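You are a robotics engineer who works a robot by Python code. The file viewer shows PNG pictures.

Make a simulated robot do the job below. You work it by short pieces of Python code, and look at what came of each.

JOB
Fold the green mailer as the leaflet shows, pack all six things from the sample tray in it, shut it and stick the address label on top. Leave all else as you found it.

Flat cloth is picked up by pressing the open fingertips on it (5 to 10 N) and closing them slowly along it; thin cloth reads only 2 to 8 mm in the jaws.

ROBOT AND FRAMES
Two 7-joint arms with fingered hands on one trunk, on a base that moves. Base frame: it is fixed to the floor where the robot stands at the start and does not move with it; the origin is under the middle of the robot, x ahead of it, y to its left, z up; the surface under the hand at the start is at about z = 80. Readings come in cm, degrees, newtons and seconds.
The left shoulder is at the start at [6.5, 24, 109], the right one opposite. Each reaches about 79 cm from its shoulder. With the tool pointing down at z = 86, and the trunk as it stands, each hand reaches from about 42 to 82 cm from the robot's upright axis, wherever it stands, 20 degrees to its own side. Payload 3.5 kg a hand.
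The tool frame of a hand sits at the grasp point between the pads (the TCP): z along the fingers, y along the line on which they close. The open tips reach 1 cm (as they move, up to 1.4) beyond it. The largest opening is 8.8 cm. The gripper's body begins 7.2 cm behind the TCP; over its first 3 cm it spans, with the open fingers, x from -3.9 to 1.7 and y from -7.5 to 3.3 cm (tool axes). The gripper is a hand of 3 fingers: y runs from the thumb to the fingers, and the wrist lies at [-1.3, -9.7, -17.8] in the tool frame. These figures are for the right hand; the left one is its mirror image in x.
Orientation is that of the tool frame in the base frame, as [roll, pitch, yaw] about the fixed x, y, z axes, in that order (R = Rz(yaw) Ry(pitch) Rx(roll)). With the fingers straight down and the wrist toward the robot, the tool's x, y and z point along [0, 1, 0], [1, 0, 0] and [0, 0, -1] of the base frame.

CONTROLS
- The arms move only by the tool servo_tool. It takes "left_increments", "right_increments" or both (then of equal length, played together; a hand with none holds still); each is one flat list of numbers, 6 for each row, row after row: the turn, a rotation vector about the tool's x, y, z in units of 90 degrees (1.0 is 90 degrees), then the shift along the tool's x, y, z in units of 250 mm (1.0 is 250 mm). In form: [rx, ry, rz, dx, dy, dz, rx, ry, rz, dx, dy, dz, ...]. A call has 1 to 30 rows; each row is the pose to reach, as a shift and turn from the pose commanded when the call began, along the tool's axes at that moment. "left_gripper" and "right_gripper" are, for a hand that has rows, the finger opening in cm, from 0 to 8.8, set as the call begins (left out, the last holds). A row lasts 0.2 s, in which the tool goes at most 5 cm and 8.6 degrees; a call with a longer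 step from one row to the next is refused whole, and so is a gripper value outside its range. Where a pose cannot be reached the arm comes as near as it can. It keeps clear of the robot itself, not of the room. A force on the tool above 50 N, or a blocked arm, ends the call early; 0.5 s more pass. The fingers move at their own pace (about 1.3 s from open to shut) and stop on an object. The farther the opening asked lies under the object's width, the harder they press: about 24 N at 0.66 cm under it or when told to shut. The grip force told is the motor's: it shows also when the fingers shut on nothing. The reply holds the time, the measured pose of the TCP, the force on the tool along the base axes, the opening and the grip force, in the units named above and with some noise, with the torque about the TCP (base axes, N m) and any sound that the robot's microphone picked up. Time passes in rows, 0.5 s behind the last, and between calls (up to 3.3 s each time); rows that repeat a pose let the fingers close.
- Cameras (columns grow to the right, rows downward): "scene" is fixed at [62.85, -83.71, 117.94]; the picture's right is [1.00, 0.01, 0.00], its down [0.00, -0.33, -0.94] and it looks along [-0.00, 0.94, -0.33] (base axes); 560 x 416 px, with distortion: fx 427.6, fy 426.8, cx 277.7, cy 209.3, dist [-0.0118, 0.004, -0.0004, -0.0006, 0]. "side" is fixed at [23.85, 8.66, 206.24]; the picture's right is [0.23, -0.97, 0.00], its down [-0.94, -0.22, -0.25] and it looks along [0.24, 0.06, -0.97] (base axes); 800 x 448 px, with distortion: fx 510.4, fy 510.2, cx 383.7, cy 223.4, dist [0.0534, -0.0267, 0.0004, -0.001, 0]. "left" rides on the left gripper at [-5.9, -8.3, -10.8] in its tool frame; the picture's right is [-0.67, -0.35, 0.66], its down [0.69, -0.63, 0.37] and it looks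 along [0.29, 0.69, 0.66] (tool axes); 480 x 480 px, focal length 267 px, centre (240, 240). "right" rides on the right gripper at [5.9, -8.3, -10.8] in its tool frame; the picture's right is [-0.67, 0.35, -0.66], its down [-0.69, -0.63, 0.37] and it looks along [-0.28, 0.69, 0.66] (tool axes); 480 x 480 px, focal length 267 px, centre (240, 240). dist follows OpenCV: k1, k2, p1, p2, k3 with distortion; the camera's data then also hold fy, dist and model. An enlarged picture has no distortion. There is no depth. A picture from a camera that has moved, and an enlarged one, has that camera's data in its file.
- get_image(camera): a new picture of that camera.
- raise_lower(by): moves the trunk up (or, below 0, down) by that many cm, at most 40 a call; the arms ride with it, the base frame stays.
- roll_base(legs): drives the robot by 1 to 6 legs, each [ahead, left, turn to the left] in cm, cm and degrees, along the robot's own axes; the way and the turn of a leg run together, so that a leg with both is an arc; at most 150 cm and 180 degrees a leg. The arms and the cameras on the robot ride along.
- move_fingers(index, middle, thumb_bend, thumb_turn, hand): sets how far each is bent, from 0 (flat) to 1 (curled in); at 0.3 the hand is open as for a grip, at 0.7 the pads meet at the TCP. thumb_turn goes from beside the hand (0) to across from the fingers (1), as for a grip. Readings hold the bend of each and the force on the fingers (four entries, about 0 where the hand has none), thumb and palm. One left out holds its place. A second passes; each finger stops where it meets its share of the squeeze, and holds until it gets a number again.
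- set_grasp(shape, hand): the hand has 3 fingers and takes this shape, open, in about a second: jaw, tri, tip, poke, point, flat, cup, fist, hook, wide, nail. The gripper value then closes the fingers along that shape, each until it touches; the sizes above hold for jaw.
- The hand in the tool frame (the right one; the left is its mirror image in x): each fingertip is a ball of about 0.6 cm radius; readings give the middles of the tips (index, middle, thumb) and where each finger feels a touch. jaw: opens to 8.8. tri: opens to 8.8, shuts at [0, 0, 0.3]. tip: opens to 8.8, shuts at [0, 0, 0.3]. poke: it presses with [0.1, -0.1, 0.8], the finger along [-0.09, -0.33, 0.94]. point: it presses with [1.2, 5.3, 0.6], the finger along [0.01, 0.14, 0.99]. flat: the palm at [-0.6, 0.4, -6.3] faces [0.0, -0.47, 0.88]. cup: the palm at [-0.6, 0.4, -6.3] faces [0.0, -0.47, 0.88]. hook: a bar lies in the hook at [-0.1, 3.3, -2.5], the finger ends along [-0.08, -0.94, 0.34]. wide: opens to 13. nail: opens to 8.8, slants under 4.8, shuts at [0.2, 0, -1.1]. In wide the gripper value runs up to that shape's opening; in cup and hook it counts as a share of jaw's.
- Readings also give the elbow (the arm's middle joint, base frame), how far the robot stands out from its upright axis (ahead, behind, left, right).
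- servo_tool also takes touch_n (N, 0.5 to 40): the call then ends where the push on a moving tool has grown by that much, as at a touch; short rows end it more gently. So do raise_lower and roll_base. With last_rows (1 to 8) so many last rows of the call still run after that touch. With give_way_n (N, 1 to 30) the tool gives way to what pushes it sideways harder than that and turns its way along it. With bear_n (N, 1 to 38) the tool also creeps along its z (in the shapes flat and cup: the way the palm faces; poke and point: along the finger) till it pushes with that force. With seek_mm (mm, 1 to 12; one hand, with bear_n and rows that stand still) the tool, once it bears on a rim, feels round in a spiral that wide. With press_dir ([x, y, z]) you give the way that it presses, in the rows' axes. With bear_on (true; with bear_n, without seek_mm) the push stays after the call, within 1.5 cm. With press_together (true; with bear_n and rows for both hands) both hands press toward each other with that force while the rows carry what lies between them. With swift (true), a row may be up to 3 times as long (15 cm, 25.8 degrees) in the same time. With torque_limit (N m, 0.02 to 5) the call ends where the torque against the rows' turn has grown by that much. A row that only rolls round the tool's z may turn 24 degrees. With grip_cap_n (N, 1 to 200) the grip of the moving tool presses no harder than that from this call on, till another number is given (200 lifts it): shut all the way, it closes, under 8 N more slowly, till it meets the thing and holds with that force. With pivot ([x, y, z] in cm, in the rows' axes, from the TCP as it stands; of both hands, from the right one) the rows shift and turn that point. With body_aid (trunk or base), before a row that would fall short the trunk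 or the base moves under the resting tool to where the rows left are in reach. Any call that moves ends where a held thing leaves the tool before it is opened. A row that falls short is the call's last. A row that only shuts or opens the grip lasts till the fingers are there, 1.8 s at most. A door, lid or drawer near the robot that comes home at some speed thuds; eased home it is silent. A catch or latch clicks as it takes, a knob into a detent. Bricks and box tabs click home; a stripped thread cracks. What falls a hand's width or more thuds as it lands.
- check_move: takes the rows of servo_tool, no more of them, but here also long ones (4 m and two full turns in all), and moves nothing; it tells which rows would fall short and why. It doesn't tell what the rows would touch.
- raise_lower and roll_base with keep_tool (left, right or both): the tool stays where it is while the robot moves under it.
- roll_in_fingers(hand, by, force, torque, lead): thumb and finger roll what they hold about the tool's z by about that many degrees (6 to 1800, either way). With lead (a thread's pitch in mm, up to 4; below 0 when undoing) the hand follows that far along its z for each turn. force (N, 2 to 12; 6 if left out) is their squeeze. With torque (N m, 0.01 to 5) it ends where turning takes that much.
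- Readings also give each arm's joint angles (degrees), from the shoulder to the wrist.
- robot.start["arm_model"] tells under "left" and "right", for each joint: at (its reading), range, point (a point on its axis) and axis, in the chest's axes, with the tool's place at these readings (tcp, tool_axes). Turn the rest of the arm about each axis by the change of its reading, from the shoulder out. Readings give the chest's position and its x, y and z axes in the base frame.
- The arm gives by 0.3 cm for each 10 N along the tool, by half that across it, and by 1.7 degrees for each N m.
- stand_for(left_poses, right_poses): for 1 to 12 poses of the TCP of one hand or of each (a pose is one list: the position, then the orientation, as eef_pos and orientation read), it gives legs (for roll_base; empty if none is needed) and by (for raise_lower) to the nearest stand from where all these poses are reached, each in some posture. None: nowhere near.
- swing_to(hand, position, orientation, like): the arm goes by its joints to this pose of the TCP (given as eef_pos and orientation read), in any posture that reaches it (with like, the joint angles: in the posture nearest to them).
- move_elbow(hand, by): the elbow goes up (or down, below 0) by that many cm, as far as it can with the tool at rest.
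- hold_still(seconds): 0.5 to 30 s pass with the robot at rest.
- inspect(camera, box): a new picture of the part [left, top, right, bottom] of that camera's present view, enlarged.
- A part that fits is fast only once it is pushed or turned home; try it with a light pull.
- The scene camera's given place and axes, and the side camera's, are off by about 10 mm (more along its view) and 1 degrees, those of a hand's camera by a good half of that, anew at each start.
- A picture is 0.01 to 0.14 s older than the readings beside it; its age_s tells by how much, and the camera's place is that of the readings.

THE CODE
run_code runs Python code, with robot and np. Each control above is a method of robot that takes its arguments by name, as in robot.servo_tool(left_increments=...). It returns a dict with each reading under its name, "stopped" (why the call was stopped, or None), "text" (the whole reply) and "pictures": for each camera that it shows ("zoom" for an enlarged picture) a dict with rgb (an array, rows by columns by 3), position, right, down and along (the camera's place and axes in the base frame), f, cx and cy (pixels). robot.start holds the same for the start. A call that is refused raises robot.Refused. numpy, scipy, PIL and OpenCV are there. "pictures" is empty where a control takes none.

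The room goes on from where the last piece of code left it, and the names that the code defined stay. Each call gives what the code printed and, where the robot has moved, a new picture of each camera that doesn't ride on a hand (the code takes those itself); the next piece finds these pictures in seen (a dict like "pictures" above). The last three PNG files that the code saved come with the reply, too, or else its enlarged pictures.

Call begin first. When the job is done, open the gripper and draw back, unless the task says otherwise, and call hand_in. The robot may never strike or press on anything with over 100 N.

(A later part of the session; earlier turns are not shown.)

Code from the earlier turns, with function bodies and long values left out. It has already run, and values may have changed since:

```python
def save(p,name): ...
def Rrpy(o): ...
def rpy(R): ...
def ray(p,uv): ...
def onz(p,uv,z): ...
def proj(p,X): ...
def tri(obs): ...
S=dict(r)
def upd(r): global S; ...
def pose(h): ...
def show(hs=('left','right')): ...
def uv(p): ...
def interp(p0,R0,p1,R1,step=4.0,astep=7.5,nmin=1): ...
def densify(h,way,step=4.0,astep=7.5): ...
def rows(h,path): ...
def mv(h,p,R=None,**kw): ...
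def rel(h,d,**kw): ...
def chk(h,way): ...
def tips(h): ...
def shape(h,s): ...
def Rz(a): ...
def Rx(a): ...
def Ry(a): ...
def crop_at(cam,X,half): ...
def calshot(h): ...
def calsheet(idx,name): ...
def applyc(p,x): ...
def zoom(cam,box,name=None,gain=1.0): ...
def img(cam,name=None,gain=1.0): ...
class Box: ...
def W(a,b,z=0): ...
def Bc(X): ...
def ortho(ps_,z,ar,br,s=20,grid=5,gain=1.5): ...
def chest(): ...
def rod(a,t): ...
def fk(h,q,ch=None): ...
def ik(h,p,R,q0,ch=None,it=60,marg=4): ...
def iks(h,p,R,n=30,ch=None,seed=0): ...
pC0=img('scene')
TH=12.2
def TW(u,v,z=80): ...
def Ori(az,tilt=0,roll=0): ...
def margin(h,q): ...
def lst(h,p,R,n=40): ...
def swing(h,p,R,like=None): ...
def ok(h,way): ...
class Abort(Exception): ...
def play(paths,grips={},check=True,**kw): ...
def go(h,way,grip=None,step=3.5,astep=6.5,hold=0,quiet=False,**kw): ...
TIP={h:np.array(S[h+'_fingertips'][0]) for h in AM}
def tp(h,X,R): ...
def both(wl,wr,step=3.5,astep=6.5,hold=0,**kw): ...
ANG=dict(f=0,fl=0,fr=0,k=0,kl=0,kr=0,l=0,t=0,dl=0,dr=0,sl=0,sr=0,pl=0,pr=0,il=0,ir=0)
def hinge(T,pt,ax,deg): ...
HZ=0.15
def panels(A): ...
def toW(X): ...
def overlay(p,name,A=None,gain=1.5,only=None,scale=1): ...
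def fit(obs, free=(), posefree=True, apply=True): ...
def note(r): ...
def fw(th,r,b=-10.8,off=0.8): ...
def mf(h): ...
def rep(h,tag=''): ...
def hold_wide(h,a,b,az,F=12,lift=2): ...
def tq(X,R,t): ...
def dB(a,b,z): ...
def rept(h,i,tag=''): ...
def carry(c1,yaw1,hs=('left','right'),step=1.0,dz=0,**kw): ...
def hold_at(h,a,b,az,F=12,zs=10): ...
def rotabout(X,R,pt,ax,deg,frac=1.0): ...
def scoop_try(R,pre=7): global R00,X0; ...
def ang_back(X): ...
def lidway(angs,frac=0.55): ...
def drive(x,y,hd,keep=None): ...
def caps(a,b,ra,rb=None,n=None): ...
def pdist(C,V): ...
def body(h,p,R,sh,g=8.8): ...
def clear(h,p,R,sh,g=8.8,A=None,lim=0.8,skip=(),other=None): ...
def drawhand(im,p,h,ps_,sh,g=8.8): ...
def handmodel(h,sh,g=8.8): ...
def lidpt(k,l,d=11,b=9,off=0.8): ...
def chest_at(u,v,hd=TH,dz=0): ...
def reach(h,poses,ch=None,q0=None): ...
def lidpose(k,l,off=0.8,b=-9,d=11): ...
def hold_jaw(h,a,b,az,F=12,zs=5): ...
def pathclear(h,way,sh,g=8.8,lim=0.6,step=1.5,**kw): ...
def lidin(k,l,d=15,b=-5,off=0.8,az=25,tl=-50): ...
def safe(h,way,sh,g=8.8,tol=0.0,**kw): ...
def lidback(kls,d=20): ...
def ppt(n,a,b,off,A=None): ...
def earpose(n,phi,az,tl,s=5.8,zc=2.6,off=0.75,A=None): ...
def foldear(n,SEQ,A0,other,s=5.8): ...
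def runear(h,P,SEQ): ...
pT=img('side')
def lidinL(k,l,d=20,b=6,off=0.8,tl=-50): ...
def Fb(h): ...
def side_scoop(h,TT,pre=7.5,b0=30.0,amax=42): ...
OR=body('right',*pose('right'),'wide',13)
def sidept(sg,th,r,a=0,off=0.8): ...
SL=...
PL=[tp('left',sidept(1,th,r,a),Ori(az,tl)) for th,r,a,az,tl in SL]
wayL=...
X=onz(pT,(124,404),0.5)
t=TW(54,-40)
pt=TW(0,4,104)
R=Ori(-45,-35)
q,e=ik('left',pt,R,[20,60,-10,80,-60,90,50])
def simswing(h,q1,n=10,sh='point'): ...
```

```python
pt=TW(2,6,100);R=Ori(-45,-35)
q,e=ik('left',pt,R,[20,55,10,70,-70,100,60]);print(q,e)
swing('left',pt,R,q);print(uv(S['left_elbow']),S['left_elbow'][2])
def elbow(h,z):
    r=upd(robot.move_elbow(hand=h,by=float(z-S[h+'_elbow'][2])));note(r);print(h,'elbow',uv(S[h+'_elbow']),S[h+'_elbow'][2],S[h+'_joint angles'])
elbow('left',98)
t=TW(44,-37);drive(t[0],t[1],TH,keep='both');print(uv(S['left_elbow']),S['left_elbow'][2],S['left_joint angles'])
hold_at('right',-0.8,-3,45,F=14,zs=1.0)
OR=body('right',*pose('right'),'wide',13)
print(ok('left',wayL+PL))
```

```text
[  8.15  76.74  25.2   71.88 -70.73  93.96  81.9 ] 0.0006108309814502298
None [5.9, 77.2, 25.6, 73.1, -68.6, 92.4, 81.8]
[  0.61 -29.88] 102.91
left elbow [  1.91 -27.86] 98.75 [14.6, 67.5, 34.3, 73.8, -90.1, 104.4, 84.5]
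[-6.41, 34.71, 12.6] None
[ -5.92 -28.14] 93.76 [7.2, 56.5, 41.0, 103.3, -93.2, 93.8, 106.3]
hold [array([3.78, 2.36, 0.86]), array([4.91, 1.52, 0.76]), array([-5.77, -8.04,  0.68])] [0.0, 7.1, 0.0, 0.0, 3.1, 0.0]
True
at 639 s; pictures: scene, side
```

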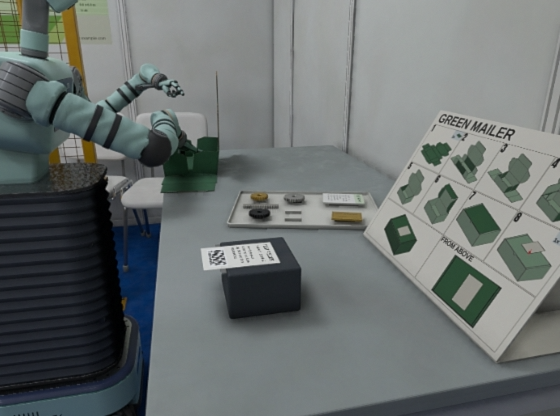

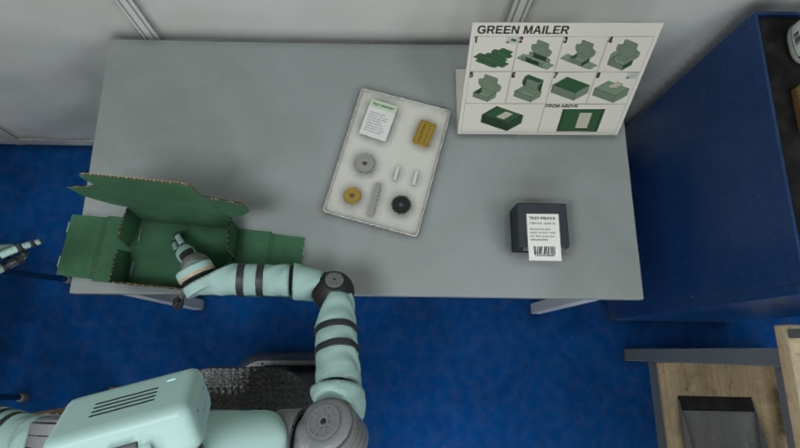

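```python
for w in wayL:
    go('left',[w],step=2.5);print(Bc(tips('left')[0]),uv(S['left_elbow']),S['left_elbow'][2])
for s_,q in zip(SL,PL):
    go('left',[q],step=0.8,hold=2);rept('left',0,s_[0])
    if np.linalg.norm(mf('left'))>7: break
ANG.update(sl=s_[0],il=5)
img('left','a.png',1.3)
pA=zoom('side',[30,170,230,310]);overlay(pA,'b.png')
```

```text
[-5.15 29.37 12.03] [ -5.75 -30.34] 92.94
[-4.13 33.4   3.91] [ -4.57 -24.67] 92.3
[-4.36 32.11 -1.95] [ -3.44 -22.35] 91.41
[-1.93 28.61 -1.99] [ -1.49 -24.02] 89.0
0 tip [-2.21 28.61 -0.82] F [ 0.05 -0.39  0.3 ] ff [0.2, 0.0, 0.0, 0.0, 0.1, 0.0] touch None
8 tip [-2.15 28.1   1.5 ] F [ 0.26  0.06 -0.13] ff [0.5, 0.0, 0.0, 0.0, 0.0, 0.1] touch [[-1.42, 5.19, -2.88], None, None]
16 tip [-2.04 27.16  3.44] F [-0.31  0.11 -0.69] ff [0.5, 0.0, 0.0, 0.1, 0.0, 0.1] touch [[-1.42, 5.17, -2.96], None, None]
30 tip [-1.75 24.31  5.95] F [-0.04  0.72 -0.26] ff [1.3, 0.0, 0.0, 0.0, 0.0, 0.1] touch [[-1.62, 5.66, -0.12], None, None]
42 tip [-1.33 21.11  6.38] F [-0.46  2.07 -0.3 ] ff [1.6, 0.1, 0.0, 0.1, 0.0, 0.1] touch [[-1.61, 5.61, -0.24], None, None]
52 tip [ 0.07 18.07  6.  ] F [-0.52  1.64 -1.19] ff [2.0, 0.0, 0.1, 0.1, 0.1, 0.0] touch [[-1.62, 5.77, 0.43], None, None]
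62 tip [ 0.08 16.74  6.1 ] F [ 0.4   1.63 -0.57] ff [1.8, 0.0, 0.1, 0.0, 0.0, 0.0] touch [[-1.52, 5.57, 0.4], None, None]
75 tip [-0.17 15.37  6.43] F [ 0.39  1.42 -0.19] ff [1.6, 0.0, 0.0, 0.1, 0.1, 0.0] touch [[-1.48, 5.53, 0.54], None, None]
88 tip [-0.15 13.57  7.25] F [-0.48  1.66 -0.83] ff [1.9, 0.0, 0.1, 0.0, 0.0, 0.0] touch [[-1.62, 5.88, 0.5], None, None]
at 657 s; pictures: scene, side, a.png, b.png
```

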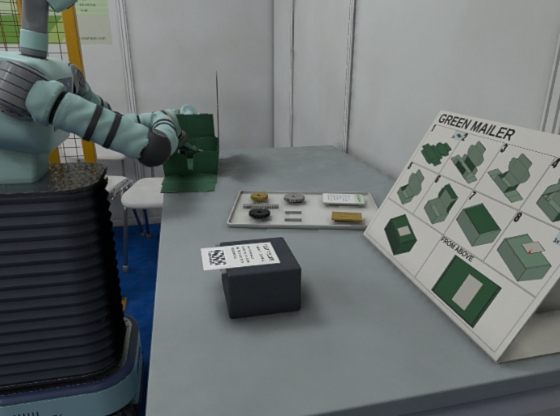

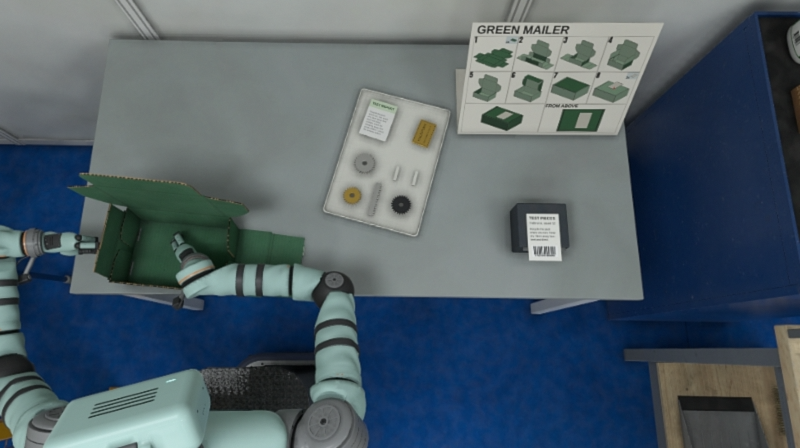

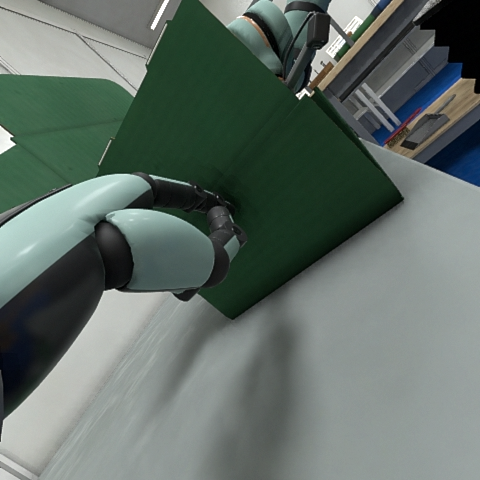

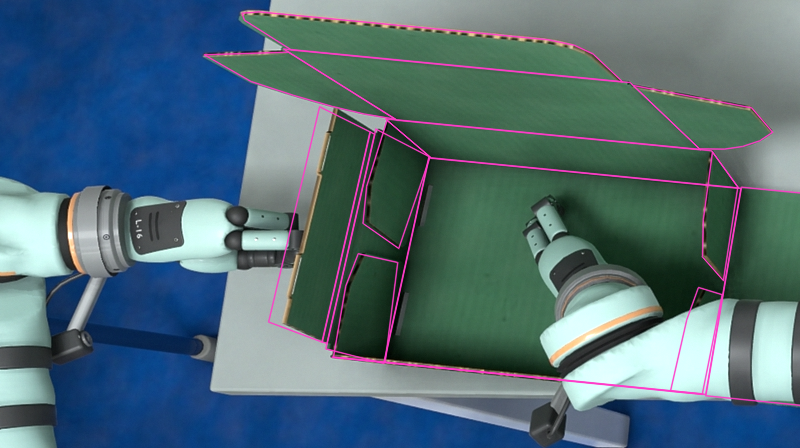

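```python
for th in (91,94,97,100):
    go('left',[tp('left',sidept(1,th,6.8,0),Ori(-75,-35))],step=0.3,hold=3);rept('left',0,th)
    if np.linalg.norm(mf('left'))>4.5: break
pA=zoom('side',[50,170,210,310]);overlay(pA,'a.png',A={**ANG,'sl':th,'il':10})
go('left',[tp('left',sidept(1,t_,6.8,0),Ori(-75,-35)) for t_ in (80,65,50)],step=1,hold=3);rept('left',0)
ANG.update(sl=65,il=10)
pA=zoom('side',[50,170,210,310]);overlay(pA,'b.png')
```

```text
91 tip [ 0.05 13.53  7.03] F [0.25 5.61 2.5 ] ff [5.4, 0.0, 0.0, 0.0, 0.0, 0.0] touch [[-1.42, 5.53, 0.51], None, None]
 tip [-0.07 17.62  4.75] F [-0.26  0.44  0.04] ff [0.0, 0.1, 0.1, 0.0, 0.1, 0.1] touch None
at 660 s; pictures: scene, side, a.png, b.png
```

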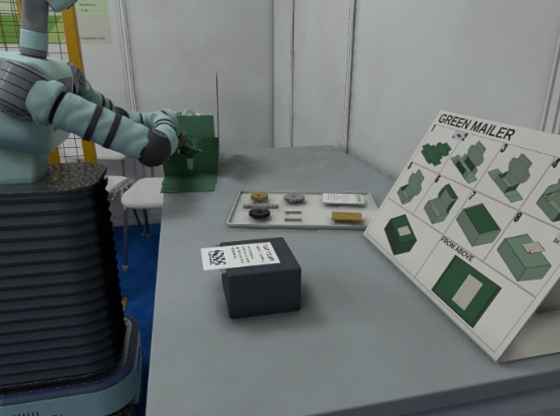

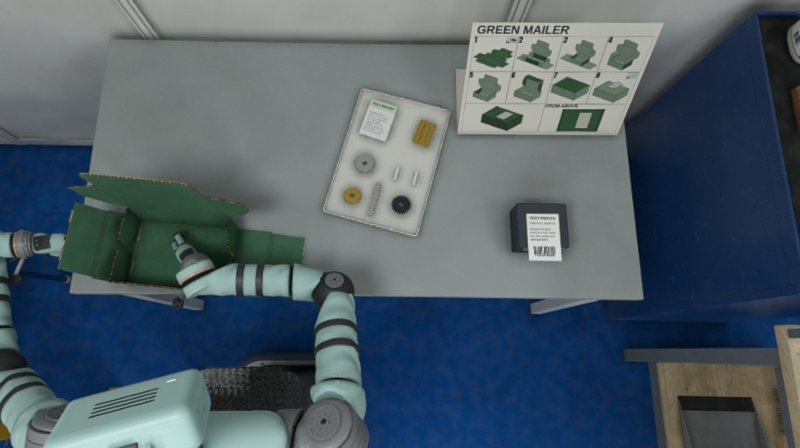

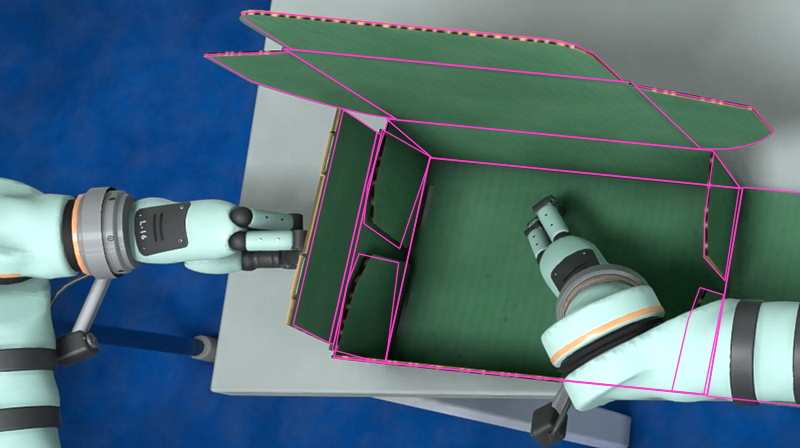

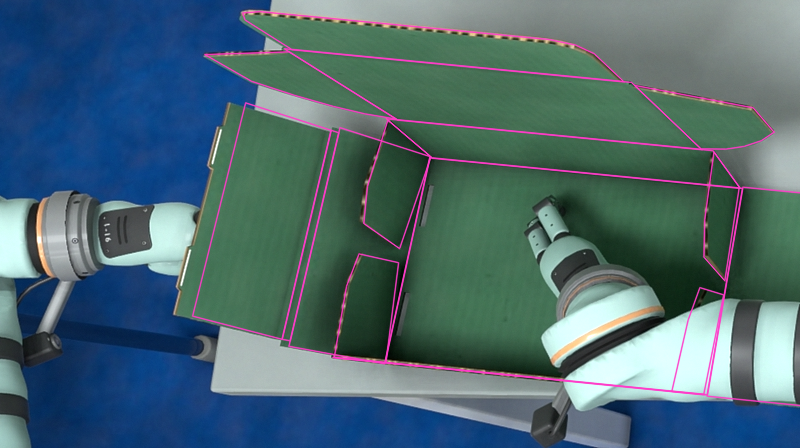

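```python
ANG.update(sl=61,il=10,f=86.5)
go('left',[tp('left',W(0,27,7),Ori(-70,-35)),tp('left',W(-6,29,16),Ori(-50,-30))])
p,R1=pose('right')
way=[(p+[0,0,2],R1),(W(-2,-3,10),R1),(W(-4,-7,14),Ori(25,0))]
safe('right',way[1:],'wide',13,tol=-0.3);go('right',way)
t=TW(45,-46);drive(t[0],t[1],TH,keep='both')
shape('left','jaw');shape('right','jaw')
aw=Bc(ppt('f',-8.15-5.8,7,0))[0]
wl=[(W(-12,22,18),Ori(-30,-10)),(W(aw,9.5,15),Ori(-5,0)),(W(aw,9.5,5.9),Ori(-5,0))]
wr=[(W(aw,-9.5,14),Ori(5,0)),(W(aw,-9.5,14),Ori(5,0)),(W(aw,-9.5,5.9),Ori(5,0))]
pathclear('left',wl,'jaw',4.5,other=body('right',*wr[1],'jaw',4.5));pathclear('right',wr,'jaw',4.5)
print(ok('left',wl),ok('right',wr));reach('left',wl);show()
```

```text
pathclear {}
OFF right 0.57 0.4
[-14.71, 32.49, 12.6] None
pathclear {}
pathclear {}
left hand would fall short: row 3 (row 3: joint 5, 7 at its end (1 is at the shoulder); short by 5.8 cm and 1.0 degrees; another posture of the arm reaches the last pose; with body_aid the robot looks for a place from which the rows are in reach)
False True
left err 0.0 [   1.   79.   29.  109. -100.   78.  137.] elb [ -9. -37.] 104.0 sh-wr 39
left err 1.1 [  35.   58.    3.  126. -160.  119.  168.] elb [ -3. -25.] 96.0 sh-wr 32
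left err 2.0 [  23.   51.    1.  123. -160.  102.  168.] elb [ -2. -29.] 91.0 sh-wr 33
left p [22.88, 94.31, 93.32] o [149.9, -0.2, 46.9] F [-0.2, -0.2, 0.2] w 8.72 ff [0.1, 0.0, 0.0, 0.0, 0.1, 0.0] elb [-8.81, 86.44, 100.92]
right p [32.05, 54.93, 93.28] o [-179.4, -0.2, 122.1] F [-0.5, 0.3, 0.3] w 8.6 ff [0.1, 0.0, 0.1, 0.0, 0.0, 0.1] elb [27.74, 20.75, 104.08]
at 670 s; pictures: scene, side
```

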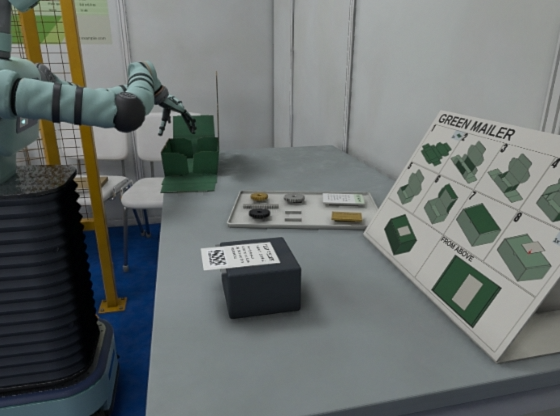

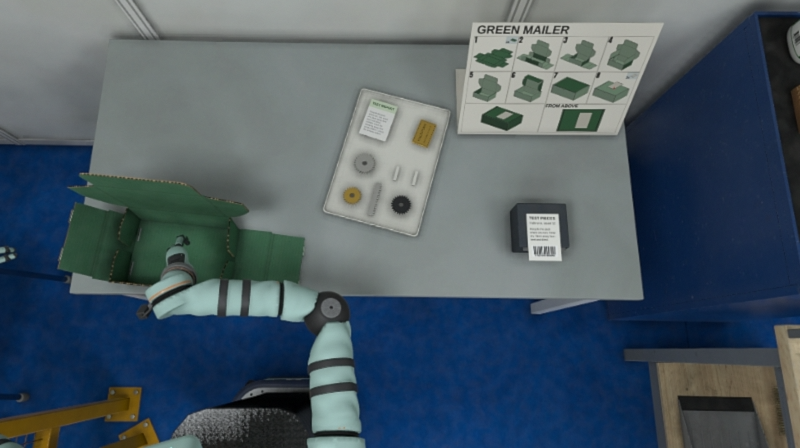

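```python
rel('right',[0,0,3])
t=TW(55,-44);drive(t[0],t[1],TH,keep='left');print(uv(S['left_elbow']),S['left_elbow'][2])
mv('left',TW(-2,0,105),pose('left')[1]);print(uv(S['left_elbow']),S['left_elbow'][2],S['left_joint angles'])
pt=TW(12,-2,103);R=Ori(-10,-5)
q,e=ik('left',pt,R,[35,60,-5,110,100,-85,35]);print(q,e)
simswing('left',q,sh='jaw')
```

```text
>> cut short: leg 1
[-12.94, 27.2, 12.7] None
[ -0.95 -24.01] 104.53
OFF left 0.42 0.1
[ -3.77 -33.  ] 105.63 [13.4, 81.8, 27.2, 70.1, -79.1, 107.0, 81.6]
[  7.94  82.41  32.61 123.29 113.83 -93.42  45.88] 0.0016921179402562246
tcp [-2. -1.] 105.0 wr [-17. -10.] 116.0 elb [ -4. -33.] 106.0 []
tcp [1. 3.] 111.0 wr [-14.  -9.] 117.0 elb [ -4. -33.] 106.0 []
tcp [3. 6.] 119.0 wr [-11.  -9.] 118.0 elb [ -4. -34.] 106.0 []
tcp [3. 8.] 124.0 wr [-9. -8.] 119.0 elb [ -4. -34.] 106.0 []
tcp [1. 9.] 127.0 wr [-6. -8.] 119.0 elb [ -4. -34.] 106.0 []
tcp [ 0. 10.] 126.0 wr [-3. -9.] 120.0 elb [ -4. -34.] 106.0 []
tcp [ 1. 11.] 122.0 wr [-0. -9.] 120.0 elb [ -4. -34.] 106.0 []
tcp [4. 9.] 115.0 wr [  3. -10.] 120.0 elb [ -4. -34.] 106.0 []
tcp [8. 5.] 108.0 wr [  5. -11.] 120.0 elb [ -4. -34.] 106.0 []
tcp [12. -2.] 103.0 wr [  8. -12.] 120.0 elb [ -4. -35.] 106.0 []
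at 675 s; pictures: scene, side
```

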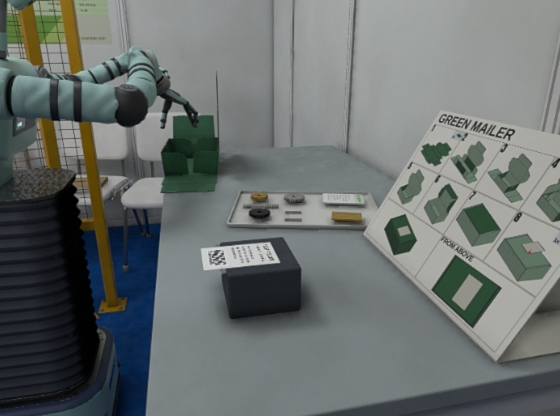

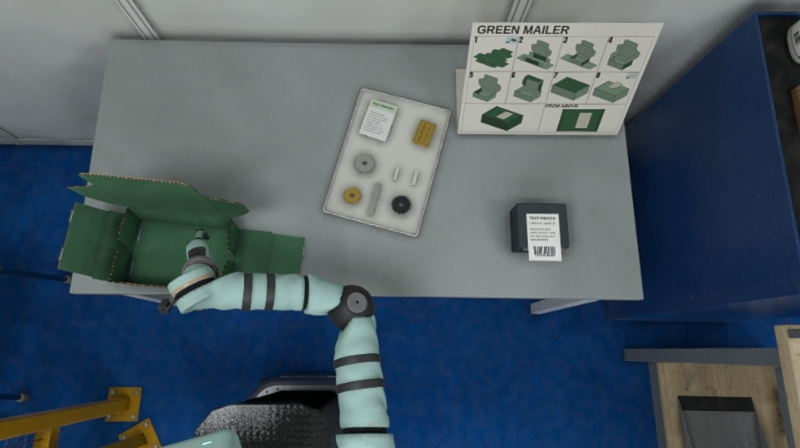

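```python
print('post2',uv(onz(pT,(139.5,439.4),0.5)))
t=TW(57,-44);drive(t[0],t[1],TH)
pt=TW(20,1,103);R=Ori(-10,-5)
q,e=ik('left',pt,R,[45,50,-5,110,100,-100,35]);print(q,e)
simswing('left',q,sh='jaw',n=6)
swing('left',pt,R,q);print(uv(S['left_elbow']),S['left_elbow'][2])
elbow('left',98)
```

```text
post2 [-13.2  -45.58]
[-10.6, 20.78, 12.9] None
[  21.78   74.88   24.1   122.28  112.64 -104.62   51.11] 0.0001495257389759884
tcp [5. 1.] 106.0 wr [-9. -8.] 116.0 elb [  3. -32.] 106.0 []
tcp [10.  8.] 118.0 wr [-5. -7.] 117.0 elb [  3. -32.] 105.0 []
tcp [ 8. 11.] 127.0 wr [ 1. -6.] 118.0 elb [  3. -31.] 105.0 []
tcp [ 7. 13.] 124.0 wr [ 6. -6.] 119.0 elb [  4. -31.] 104.0 []
tcp [13. 12.] 113.0 wr [11. -7.] 120.0 elb [  4. -30.] 103.0 []
tcp [20.  1.] 103.0 wr [16. -9.] 120.0 elb [  4. -29.] 103.0 []
None [15.9, 82.6, 25.4, 122.6, 112.6, -94.5, 48.4]
[  3.24 -31.38] 106.23
left elbow [  6.1  -25.99] 98.26 [30.1, 63.8, 26.0, 123.5, 117.4, -124.5, 59.6]
at 684 s; pictures: scene, side
```

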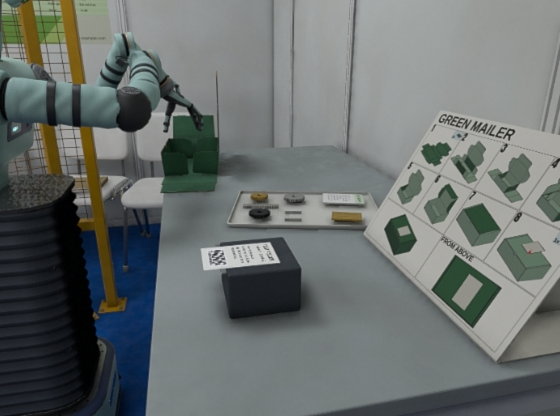

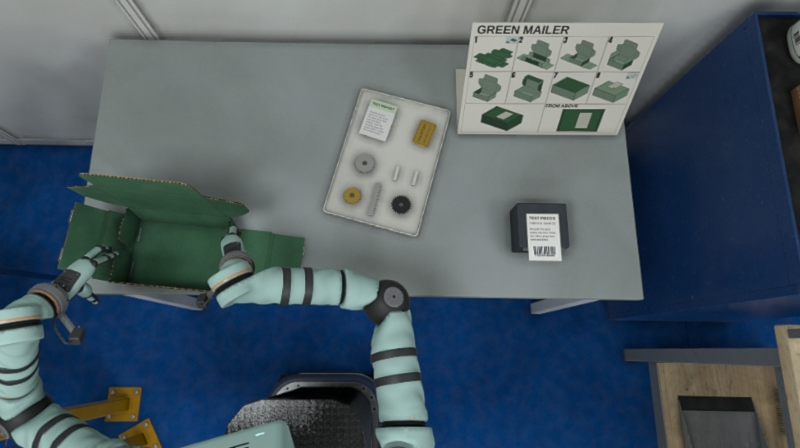

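```python
t=TW(50,-45);drive(t[0],t[1],TH,keep='both')
wl=[(W(aw,9.5,15),Ori(-5,0)),(W(aw,9.5,5.9),Ori(-5,0))]
wr=[(W(aw,-9.5,15),Ori(5,0)),(W(aw,-9.5,5.9),Ori(5,0))]
safe('left',wl,'jaw',4.5);safe('right',wr,'jaw',4.5)
both(wl[:1],wr[:1],grips={'left':4.5,'right':4.5});print(uv(S['left_elbow']),S['left_elbow'][2])
both(wl[1:],wr[1:],step=2)
both([pose('left')],[pose('right')],hold=9,grips={'left':0,'right':0},grip_cap_n=8);show()
carry(TW(42,10.5),TH-20,step=0.8);show()
both([pose('left')],[pose('right')],hold=5,grips={'left':4.5,'right':4.5},grip_cap_n=200)
both([(pose('left')[0]+[0,0,8],pose('left')[1])],[(pose('right')[0]+[0,0,8],pose('right')[1])])
pA=zoom('side',[100,160,380,340]);overlay(pA,'b.png')
```

```text
[-12.66, 27.45, 12.5] None
pathclear {}
pathclear {}
[  1.25 -26.54] 94.82
left p [25.67, 70.61, 85.77] o [179.8, 0.0, 92.1] F [0.1, 0.1, 0.5] w 0.0 ff [3.9, 3.7, 0.0, 0.0, 7.9, 0.0] elb [-7.62, 73.0, 86.68]
right p [27.86, 51.53, 85.89] o [-179.8, 0.6, 102.4] F [0.6, -0.3, 0.2] w 0.01 ff [7.1, 0.2, 0.0, 0.0, 6.8, 0.0] elb [27.68, 21.16, 104.21]
left p [32.51, 57.57, 85.7] o [179.8, 0.2, 77.5] F [0.9, -0.5, -0.8] w 0.0 ff [4.0, 4.1, 0.1, 0.1, 8.2, 0.1] elb [1.82, 69.15, 86.37]
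right p [29.89, 38.48, 85.78] o [-179.9, 0.3, 87.2] F [0.3, 1.1, 0.5] w 0.01 ff [7.6, 0.2, 0.0, 0.1, 7.5, 0.0] elb [31.74, 11.6, 106.45]
at 705 s; pictures: scene, side, b.png
```

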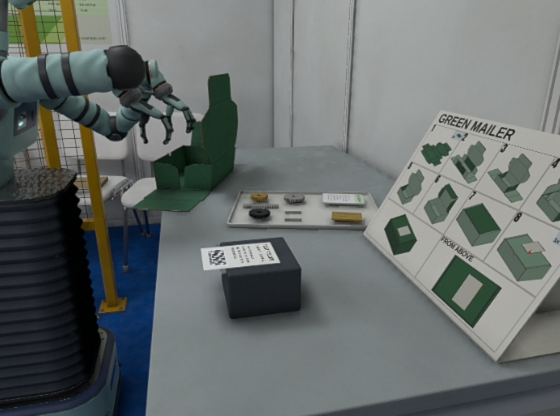

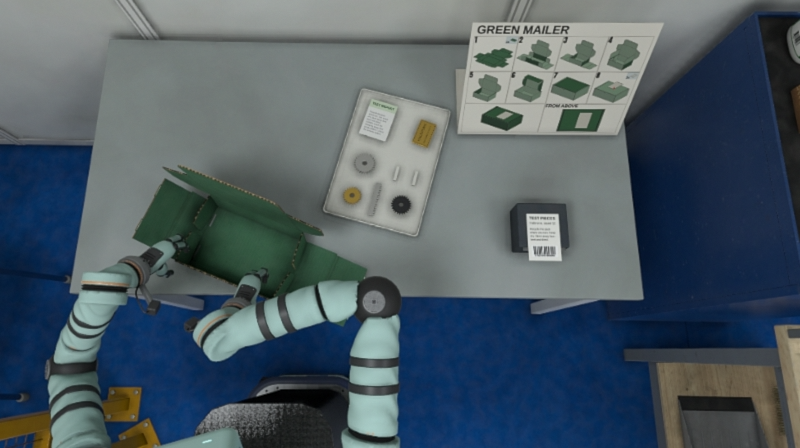

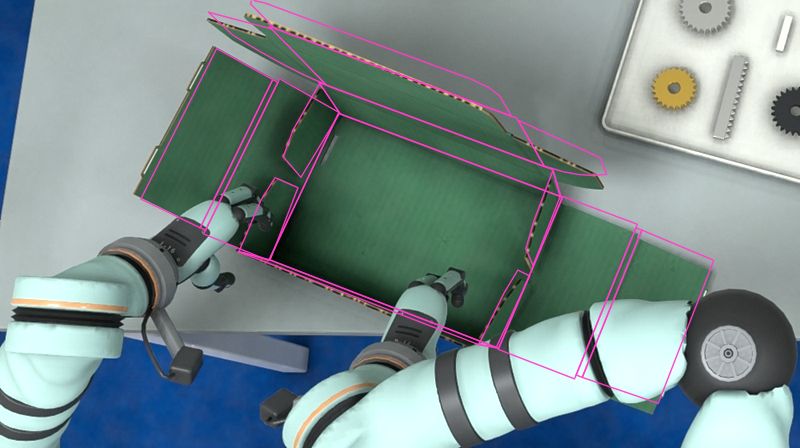

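```python
go('right',[(W(-10,-24,15),Ori(40,-10)),(W(-6,-38,14),Ori(60,-25))])
shape('right','point');shape('left','wide')
pA=zoom('side',[110,150,400,340]);overlay(pA,'b.png')
p=zoom('scene',[120,60,300,230]);overlay(p,'a.png');show()
```

```text
Traceback (most recent call last):
  File "code100", line 2, in <module>
    go('right',[(W(-10,-24,15),Ori(40,-10)),(W(-6,-38,14),Ori(60,-25))])
    ~~^^^^^^^^^^^^^^^^^^^^^^^^^^^^^^^^^^^^^^^^^^^^^^^^^^^^^^^^^^^^^^^^^^
  File "code22", line 20, in go
    r=play({h:path},{h:grip},**kw)
  File "code22", line 9, in play
    if 'fall short' in t: raise Abort('of %d: '%len(idx)+t.split('fingertips')[0])
                          ^^^^^^^^^^^^^^^^^^^^^^^^^^^^^^^^^^^^^^^^^^^^^^^^^^^^^^^^
Abort: of 11: right hand would fall short: row 4, 5, 6, 7, 8, 9, 10, 11 (row 4: joint 4 at its end (1 is at the shoulder); short by 0.6 cm and 2.0 degrees; another posture of the arm reaches the last pose; with body_aid the robot looks for a place from which the rows are in reach)
right
at 705 s; pictures: scene, side
```

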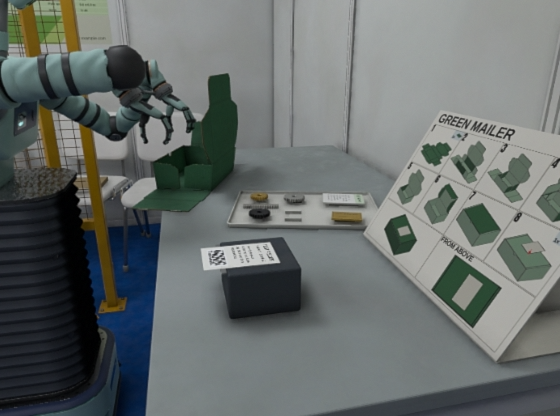

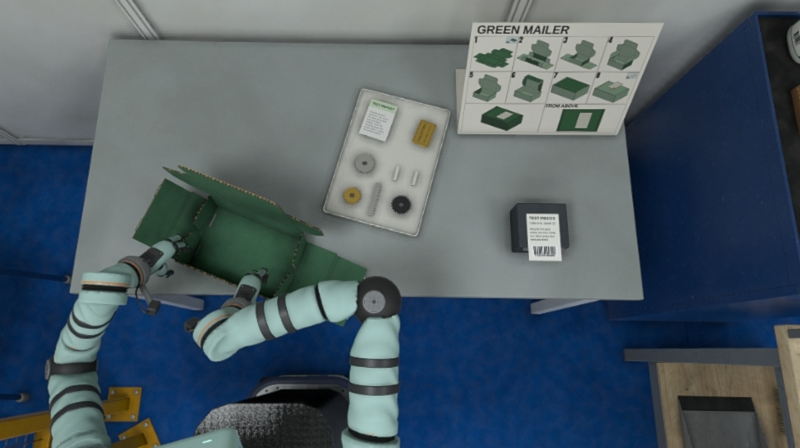

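```python
way=[(W(-4,-14,14),Ori(40,0)),(W(-2,-24,13),Ori(75,-10)),(W(-5,-32,9),Ori(85,-30))]
safe('right',way,'jaw',4.5);go('right',way)
shape('right','point');shape('left','wide')
pA=zoom('side',[110,150,400,340]);overlay(pA,'b.png')
p=zoom('scene',[120,60,300,230]);overlay(p,'a.png');show();print(S['right_joint angles'])
```

```text
pathclear {}
left p [32.8, 57.44, 93.81] o [179.8, 0.1, 77.5] F [-0.6, -0.1, -0.5] w 12.86 ff [0.0, 0.0, 0.0, 0.0, 0.0, 0.0] elb [5.59, 72.14, 91.98]
right p [30.45, 15.64, 88.9] o [149.8, 0.0, 167.2] F [-0.1, -0.5, 0.0] w 0.0 ff [0.0, 0.0, 0.0, 0.1, 0.1, 0.0] elb [6.21, -19.95, 94.42]
[2.1, 61.5, 4.6, 129.7, 119.0, -54.7, -29.0]
at 712 s; pictures: scene, side, b.png, a.png
```

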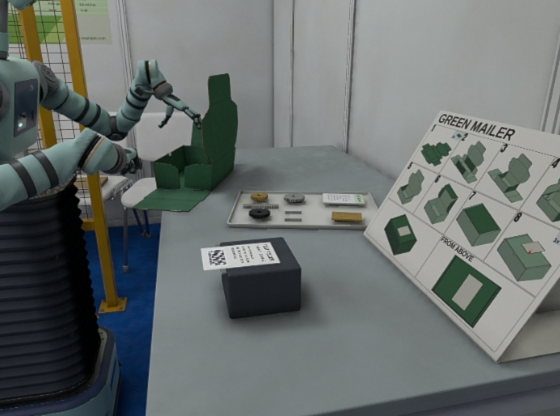

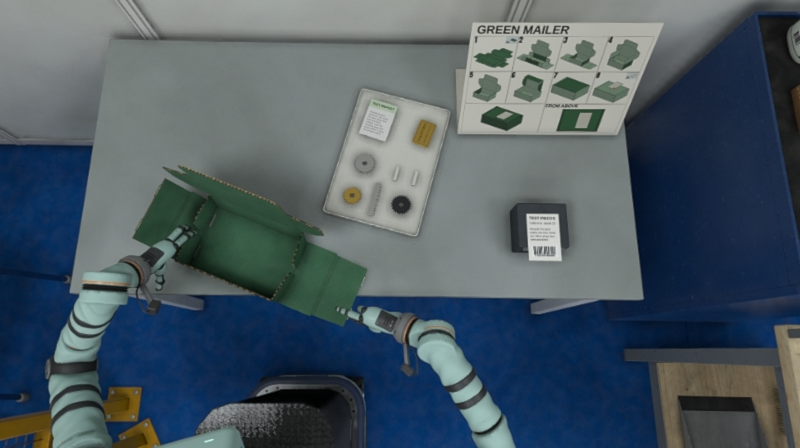

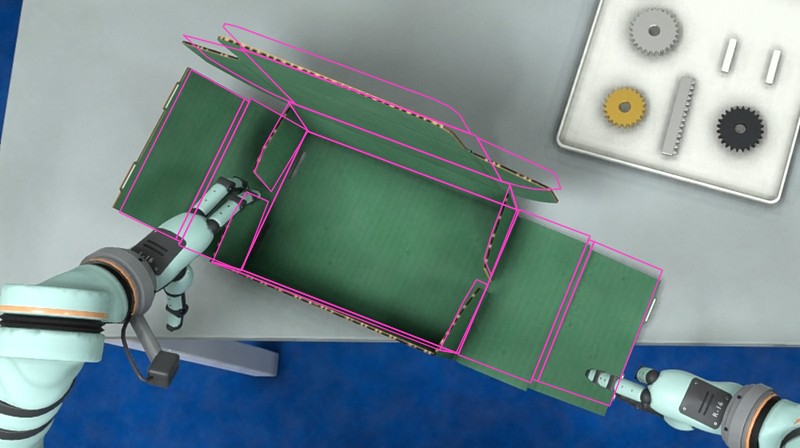

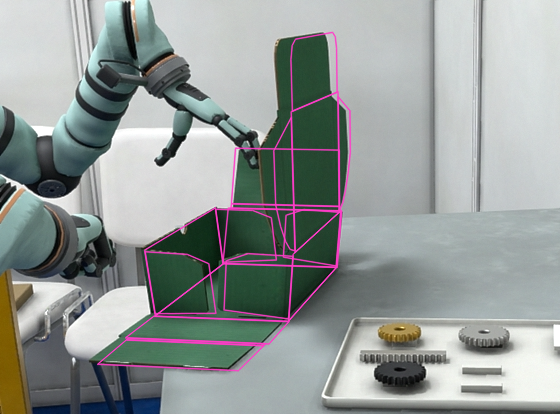

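```python
fit([(pA,'ir',2,(660,280)),(pA,'ir',1,(606,415)),(pA,'sr',2,(589,243)),(pA,'sr',1,(528,389)),(pA,'il',2,(187,68)),(pA,'il',1,(113,207)),(pA,'dr',5,(546,189)),(pA,'dl',5,(181,42)),(pA,'f',2,(437,354)),(p,'k',2,(291,259))],['k','l','sl','f'])
overlay(pA,'b.png')
R=Ori(-30,-0.5)
way=[(W(-3,4,13),R),(W(-1,3.5,10),R),(W(-0.6,3.5,2),R)]
safe('left',way,'wide',13,tol=-0.2);go('left',way)
hold_at('left',-0.6,3.5,-30,F=14,zs=1.5)
OL=body('left',*pose('left'),'wide',13)
SR=[(0,15.3,-4.5,85,-45),(8,15.2,-4.5,85,-45),(16,14.6,-4,85,-45),(30,13,-3,85,-45),(42,10.5,-1.5,85,-45),(52,8,0,85,-45),(62,7.2,0,85,-42),(75,7,0,85,-38),(88,7,0,85,-35)]
PR=[tp('right',sidept(-1,th,r,a),Ori(az,tl)) for th,r,a,az,tl in SR]
wayR=[tp('right',W(-5,-33,4),Ori(85,-45)),tp('right',W(-5,-32.5,-1.9),Ori(85,-45)),tp('right',W(-4.5,-27.9,-1.9),Ori(85,-45))]
for q in wayR[1:]+PR[:4]:
    B=body('right',*q,'point');print([(k,round(float(min(-uv(toW(c))[1]-r_ if c[2]<r_ else 99 for c,r_ in zip(*v))),1)) for k,v in B.items() if (v[0][:,2]<v[1]).any()])
print(ok('right',wayR+PR));show()
```

```text
d [-0.35 -0.03 -1.25] {'k': np.float64(79.2), 'l': np.float64(15.6), 'sl': np.float64(57.6), 'f': np.float64(87.6)} res cm [ 0.07 -0.1  -0.12 -0.1  -0.01  0.03 -0.2  -0.    0.02 -0.05 -0.06  0.12  0.39  0.07  0.15  0.16 -0.13 -0.06  0.05 -0.46]
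box [39.31 46.94 80.  ] -9.05 uv [41.96 10.15]
pathclear {}
hold [array([ 5.1 , -0.46,  0.91]), array([6.06, 0.66, 0.92]), array([-6.79,  6.94,  0.71])] [0.0, 7.3, 0.0, 0.1, 6.9, 0.0]
[('tip', 5.6), ('index', 6.0), ('middle', 5.4), ('thumb', 7.6), ('palm', 6.4), ('flange', 8.2), ('wrist', 9.6), ('cam', 13.9)]
[('tip', 3.5), ('index', 3.8), ('middle', 3.2), ('thumb', 5.4), ('palm', 4.2), ('flange', 6.1), ('wrist', 7.4), ('cam', 11.8)]
[('tip', 3.5), ('index', 3.8), ('middle', 3.2), ('thumb', 5.4), ('palm', 5.0), ('flange', 6.0), ('wrist', 7.4), ('cam', 11.8)]
[('middle', 3.4), ('thumb', 5.6), ('flange', 6.3), ('wrist', 7.3), ('cam', 14.7)]
[('cam', 14.3)]
[]
True
left p [39.24, 50.41, 79.61] o [179.0, -0.3, 51.2] F [-0.1, -0.3, 14.2] w 12.95 ff [0.0, 7.3, 0.0, 0.1, 6.9, 0.0] elb [6.67, 61.9, 85.57]
right p [30.35, 15.61, 88.86] o [149.7, -0.1, 167.4] F [-0.4, -1.3, -0.2] w 0.0 ff [0.0, 0.0, 0.0, 0.1, 0.0, 0.0] elb [6.26, -19.99, 94.48]
at 718 s; pictures: scene, side, b.png
```

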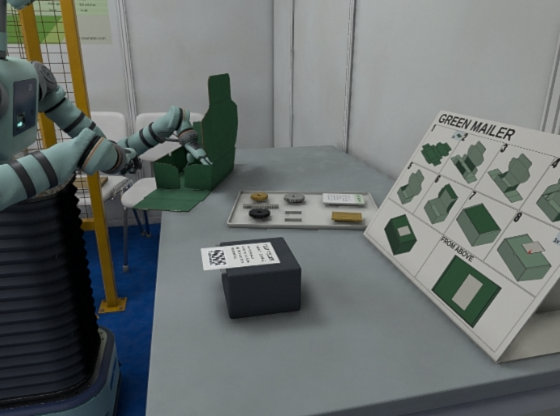

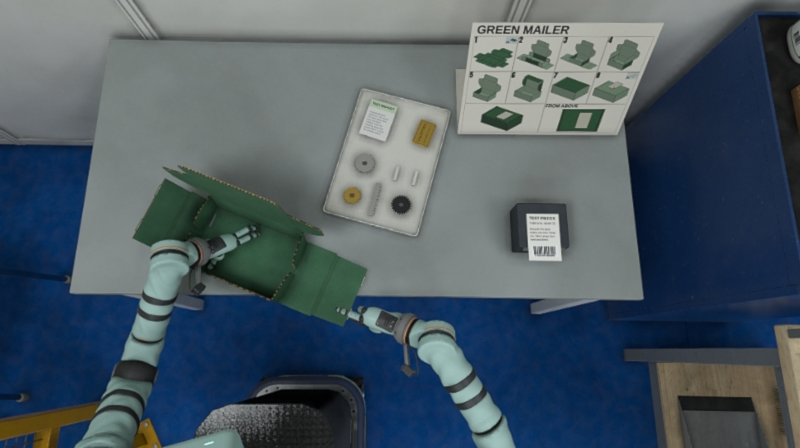

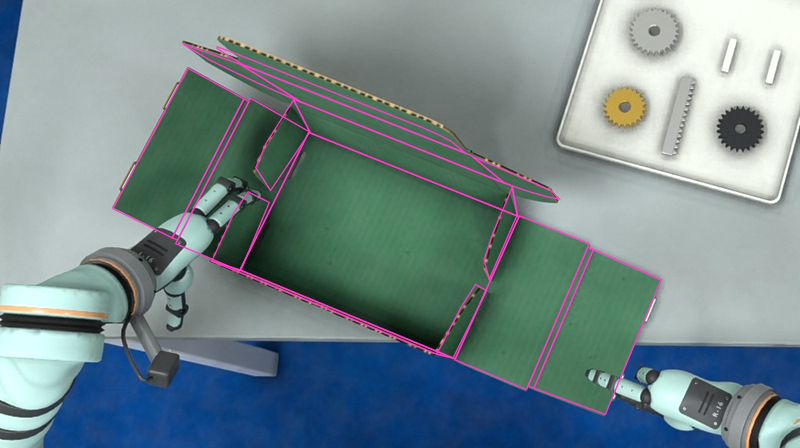

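```python
ANG.update(k=85,l=6,f=86)
go('right',wayR,step=2.5);print(Bc(tips('right')[0]),uv(S['right_elbow']),S['right_elbow'][2])
for s_,q in zip(SR,PR):
    go('right',[q],step=0.8,hold=2);rept('right',0,s_[0])
    if np.linalg.norm(mf('right'))>5: break
ANG.update(sr=s_[0],ir=3)
pA=zoom('side',[130,160,370,320]);overlay(pA,'b.png')
p=zoom('scene',[120,60,300,230]);overlay(p,'a.png');show()
```

```text
[ -4.49 -27.82  -1.75] [ 89.95 -40.96] 83.41
0 tip [ -4.51 -27.77  -0.75] F [-0.06 -0.23 -0.33] ff [0.4, 0.1, 0.0, 0.0, 0.1, 0.0] touch [[1.1, 5.44, -2.51], None, None]
8 tip [ -4.48 -27.87   1.44] F [ 0.16 -0.01 -0.35] ff [0.3, 0.1, 0.0, 0.0, 0.0, 0.1] touch [[1.13, 5.51, -2.2], None, None]
16 tip [ -3.86 -26.92   3.46] F [-0.28 -0.28 -0.68] ff [0.8, 0.0, 0.0, 0.1, 0.0, 0.1] touch [[1.14, 5.25, -2.71], None, None]
30 tip [ -2.94 -24.05   5.89] F [-0.38 -1.08 -0.08] ff [1.1, 0.0, 0.0, 0.1, 0.0, 0.0] touch [[1.17, 5.72, -1.48], None, None]
42 tip [ -1.43 -21.01   6.66] F [-0.45 -1.04 -1.18] ff [1.4, 0.1, 0.0, 0.0, 0.0, 0.0] touch [[1.0, 5.93, -0.04], None, None]
52 tip [  0.05 -18.31   5.74] F [-0.25 -1.18 -1.06] ff [1.8, 0.0, 0.0, 0.0, 0.0, 0.0] touch [[1.11, 5.77, 0.1], None, None]
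62 tip [  0.17 -16.51   6.44] F [-0.   -2.09 -0.1 ] ff [1.9, 0.1, 0.1, 0.1, 0.0, 0.1] touch [[0.79, 5.94, 0.33], None, None]
75 tip [ -0.06 -15.28   6.46] F [ 0.33 -1.86 -0.28] ff [1.6, 0.0, 0.0, 0.0, 0.0, 0.0] touch [[0.81, 5.79, 0.55], None, None]
88 tip [  0.1  -13.64   6.98] F [-0.12 -1.82 -0.65] ff [1.7, 0.0, 0.1, 0.0, 0.1, 0.1] touch [[0.94, 5.69, 0.34], None, None]
left p [39.38, 50.38, 79.49] o [178.8, -0.2, 50.9] F [2.7, 1.8, 13.6] w 12.96 ff [0.0, 8.3, 0.1, 0.0, 5.4, 0.1] elb [6.23, 62.03, 85.36]
right p [37.29, 29.08, 84.05] o [145.0, -0.2, 166.1] F [0.3, -1.3, -0.8] w 8.07 ff [1.7, 0.0, 0.1, 0.0, 0.1, 0.1] elb [14.37, -8.5, 86.28]
at 734 s; pictures: scene, side, b.png, a.png
```

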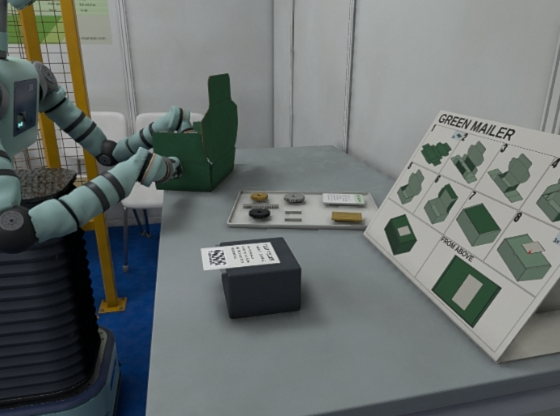

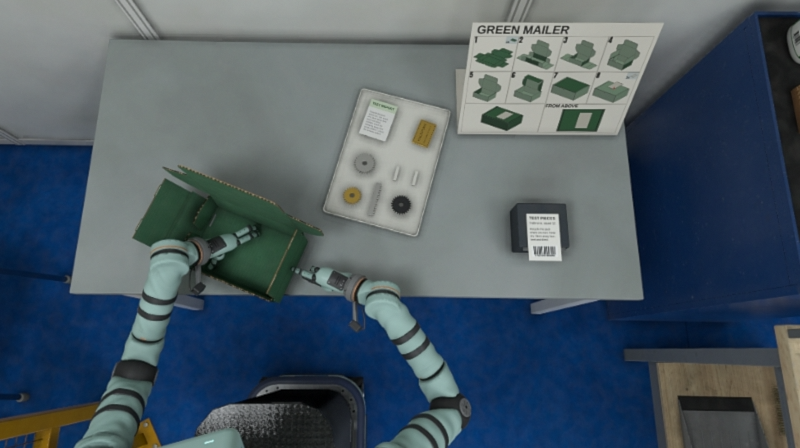

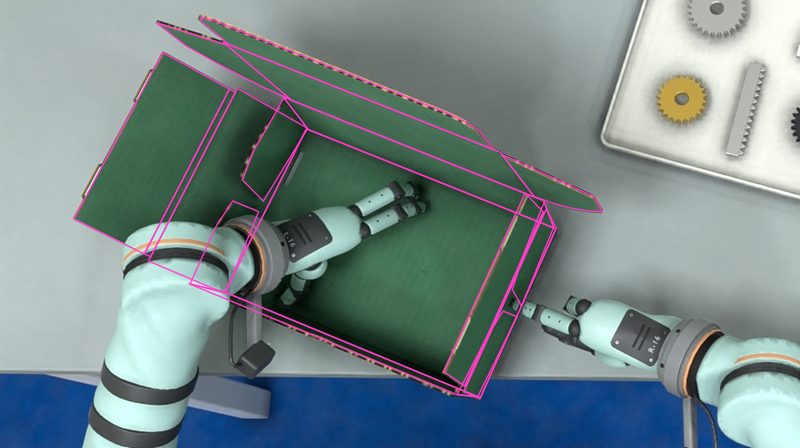

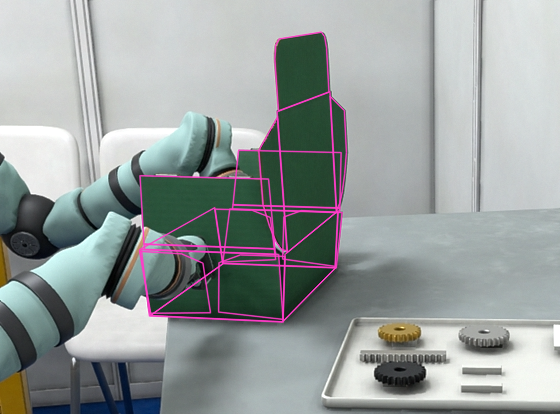

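```python
def sideA(sg,th,psi): 
    n='l' if sg>0 else 'r';return {'s'+n:th,'p'+n:psi/2,'i'+n:psi/2}
def innerpt(sg,th,psi,s,a=0,off=0.8): return ppt('il' if sg>0 else 'ir',a,sg*(21.3+s),-off,sideA(sg,th,psi))
AS=[(0,-35),(15,-35),(30,-30),(45,-25),(60,-18),(75,-10),(90,0),(102,8),(114,16)]
PA=[tp('right',innerpt(-1,90,psi,5.6,a=-1.0),Ori(85,tl)) for psi,tl in AS]
for (psi,tl),q in zip(AS,PA): print(psi,Bc(q[0]+q[1]@TIP['right']),[x for x in clear('right',*q,'point',A=sideA(-1,90,psi),other=OL) if x[1]!='tip'],[x for x in clear('left',*pose('left'),'wide',13,A=sideA(-1,90,psi),lim=1.5) if x[2]=='ir'])
print(ok('right',PA))
```

```text
0 [ -1.   -13.3   14.55] [] []
15 [ -1.   -11.74  14.56] [] []
30 [ -1.   -10.22  14.18] [] []
45 [-1.   -8.86 13.43] [] []
60 [-1.   -7.73 12.36] [] []
75 [-1.   -6.9  11.04] [] []
90 [-1.   -6.44  9.56] [] []
102 [-1.   -6.35  8.33] [] []
114 [-1.   -6.51  7.11] [] []
True
at 734 s; pictures: scene, side
```

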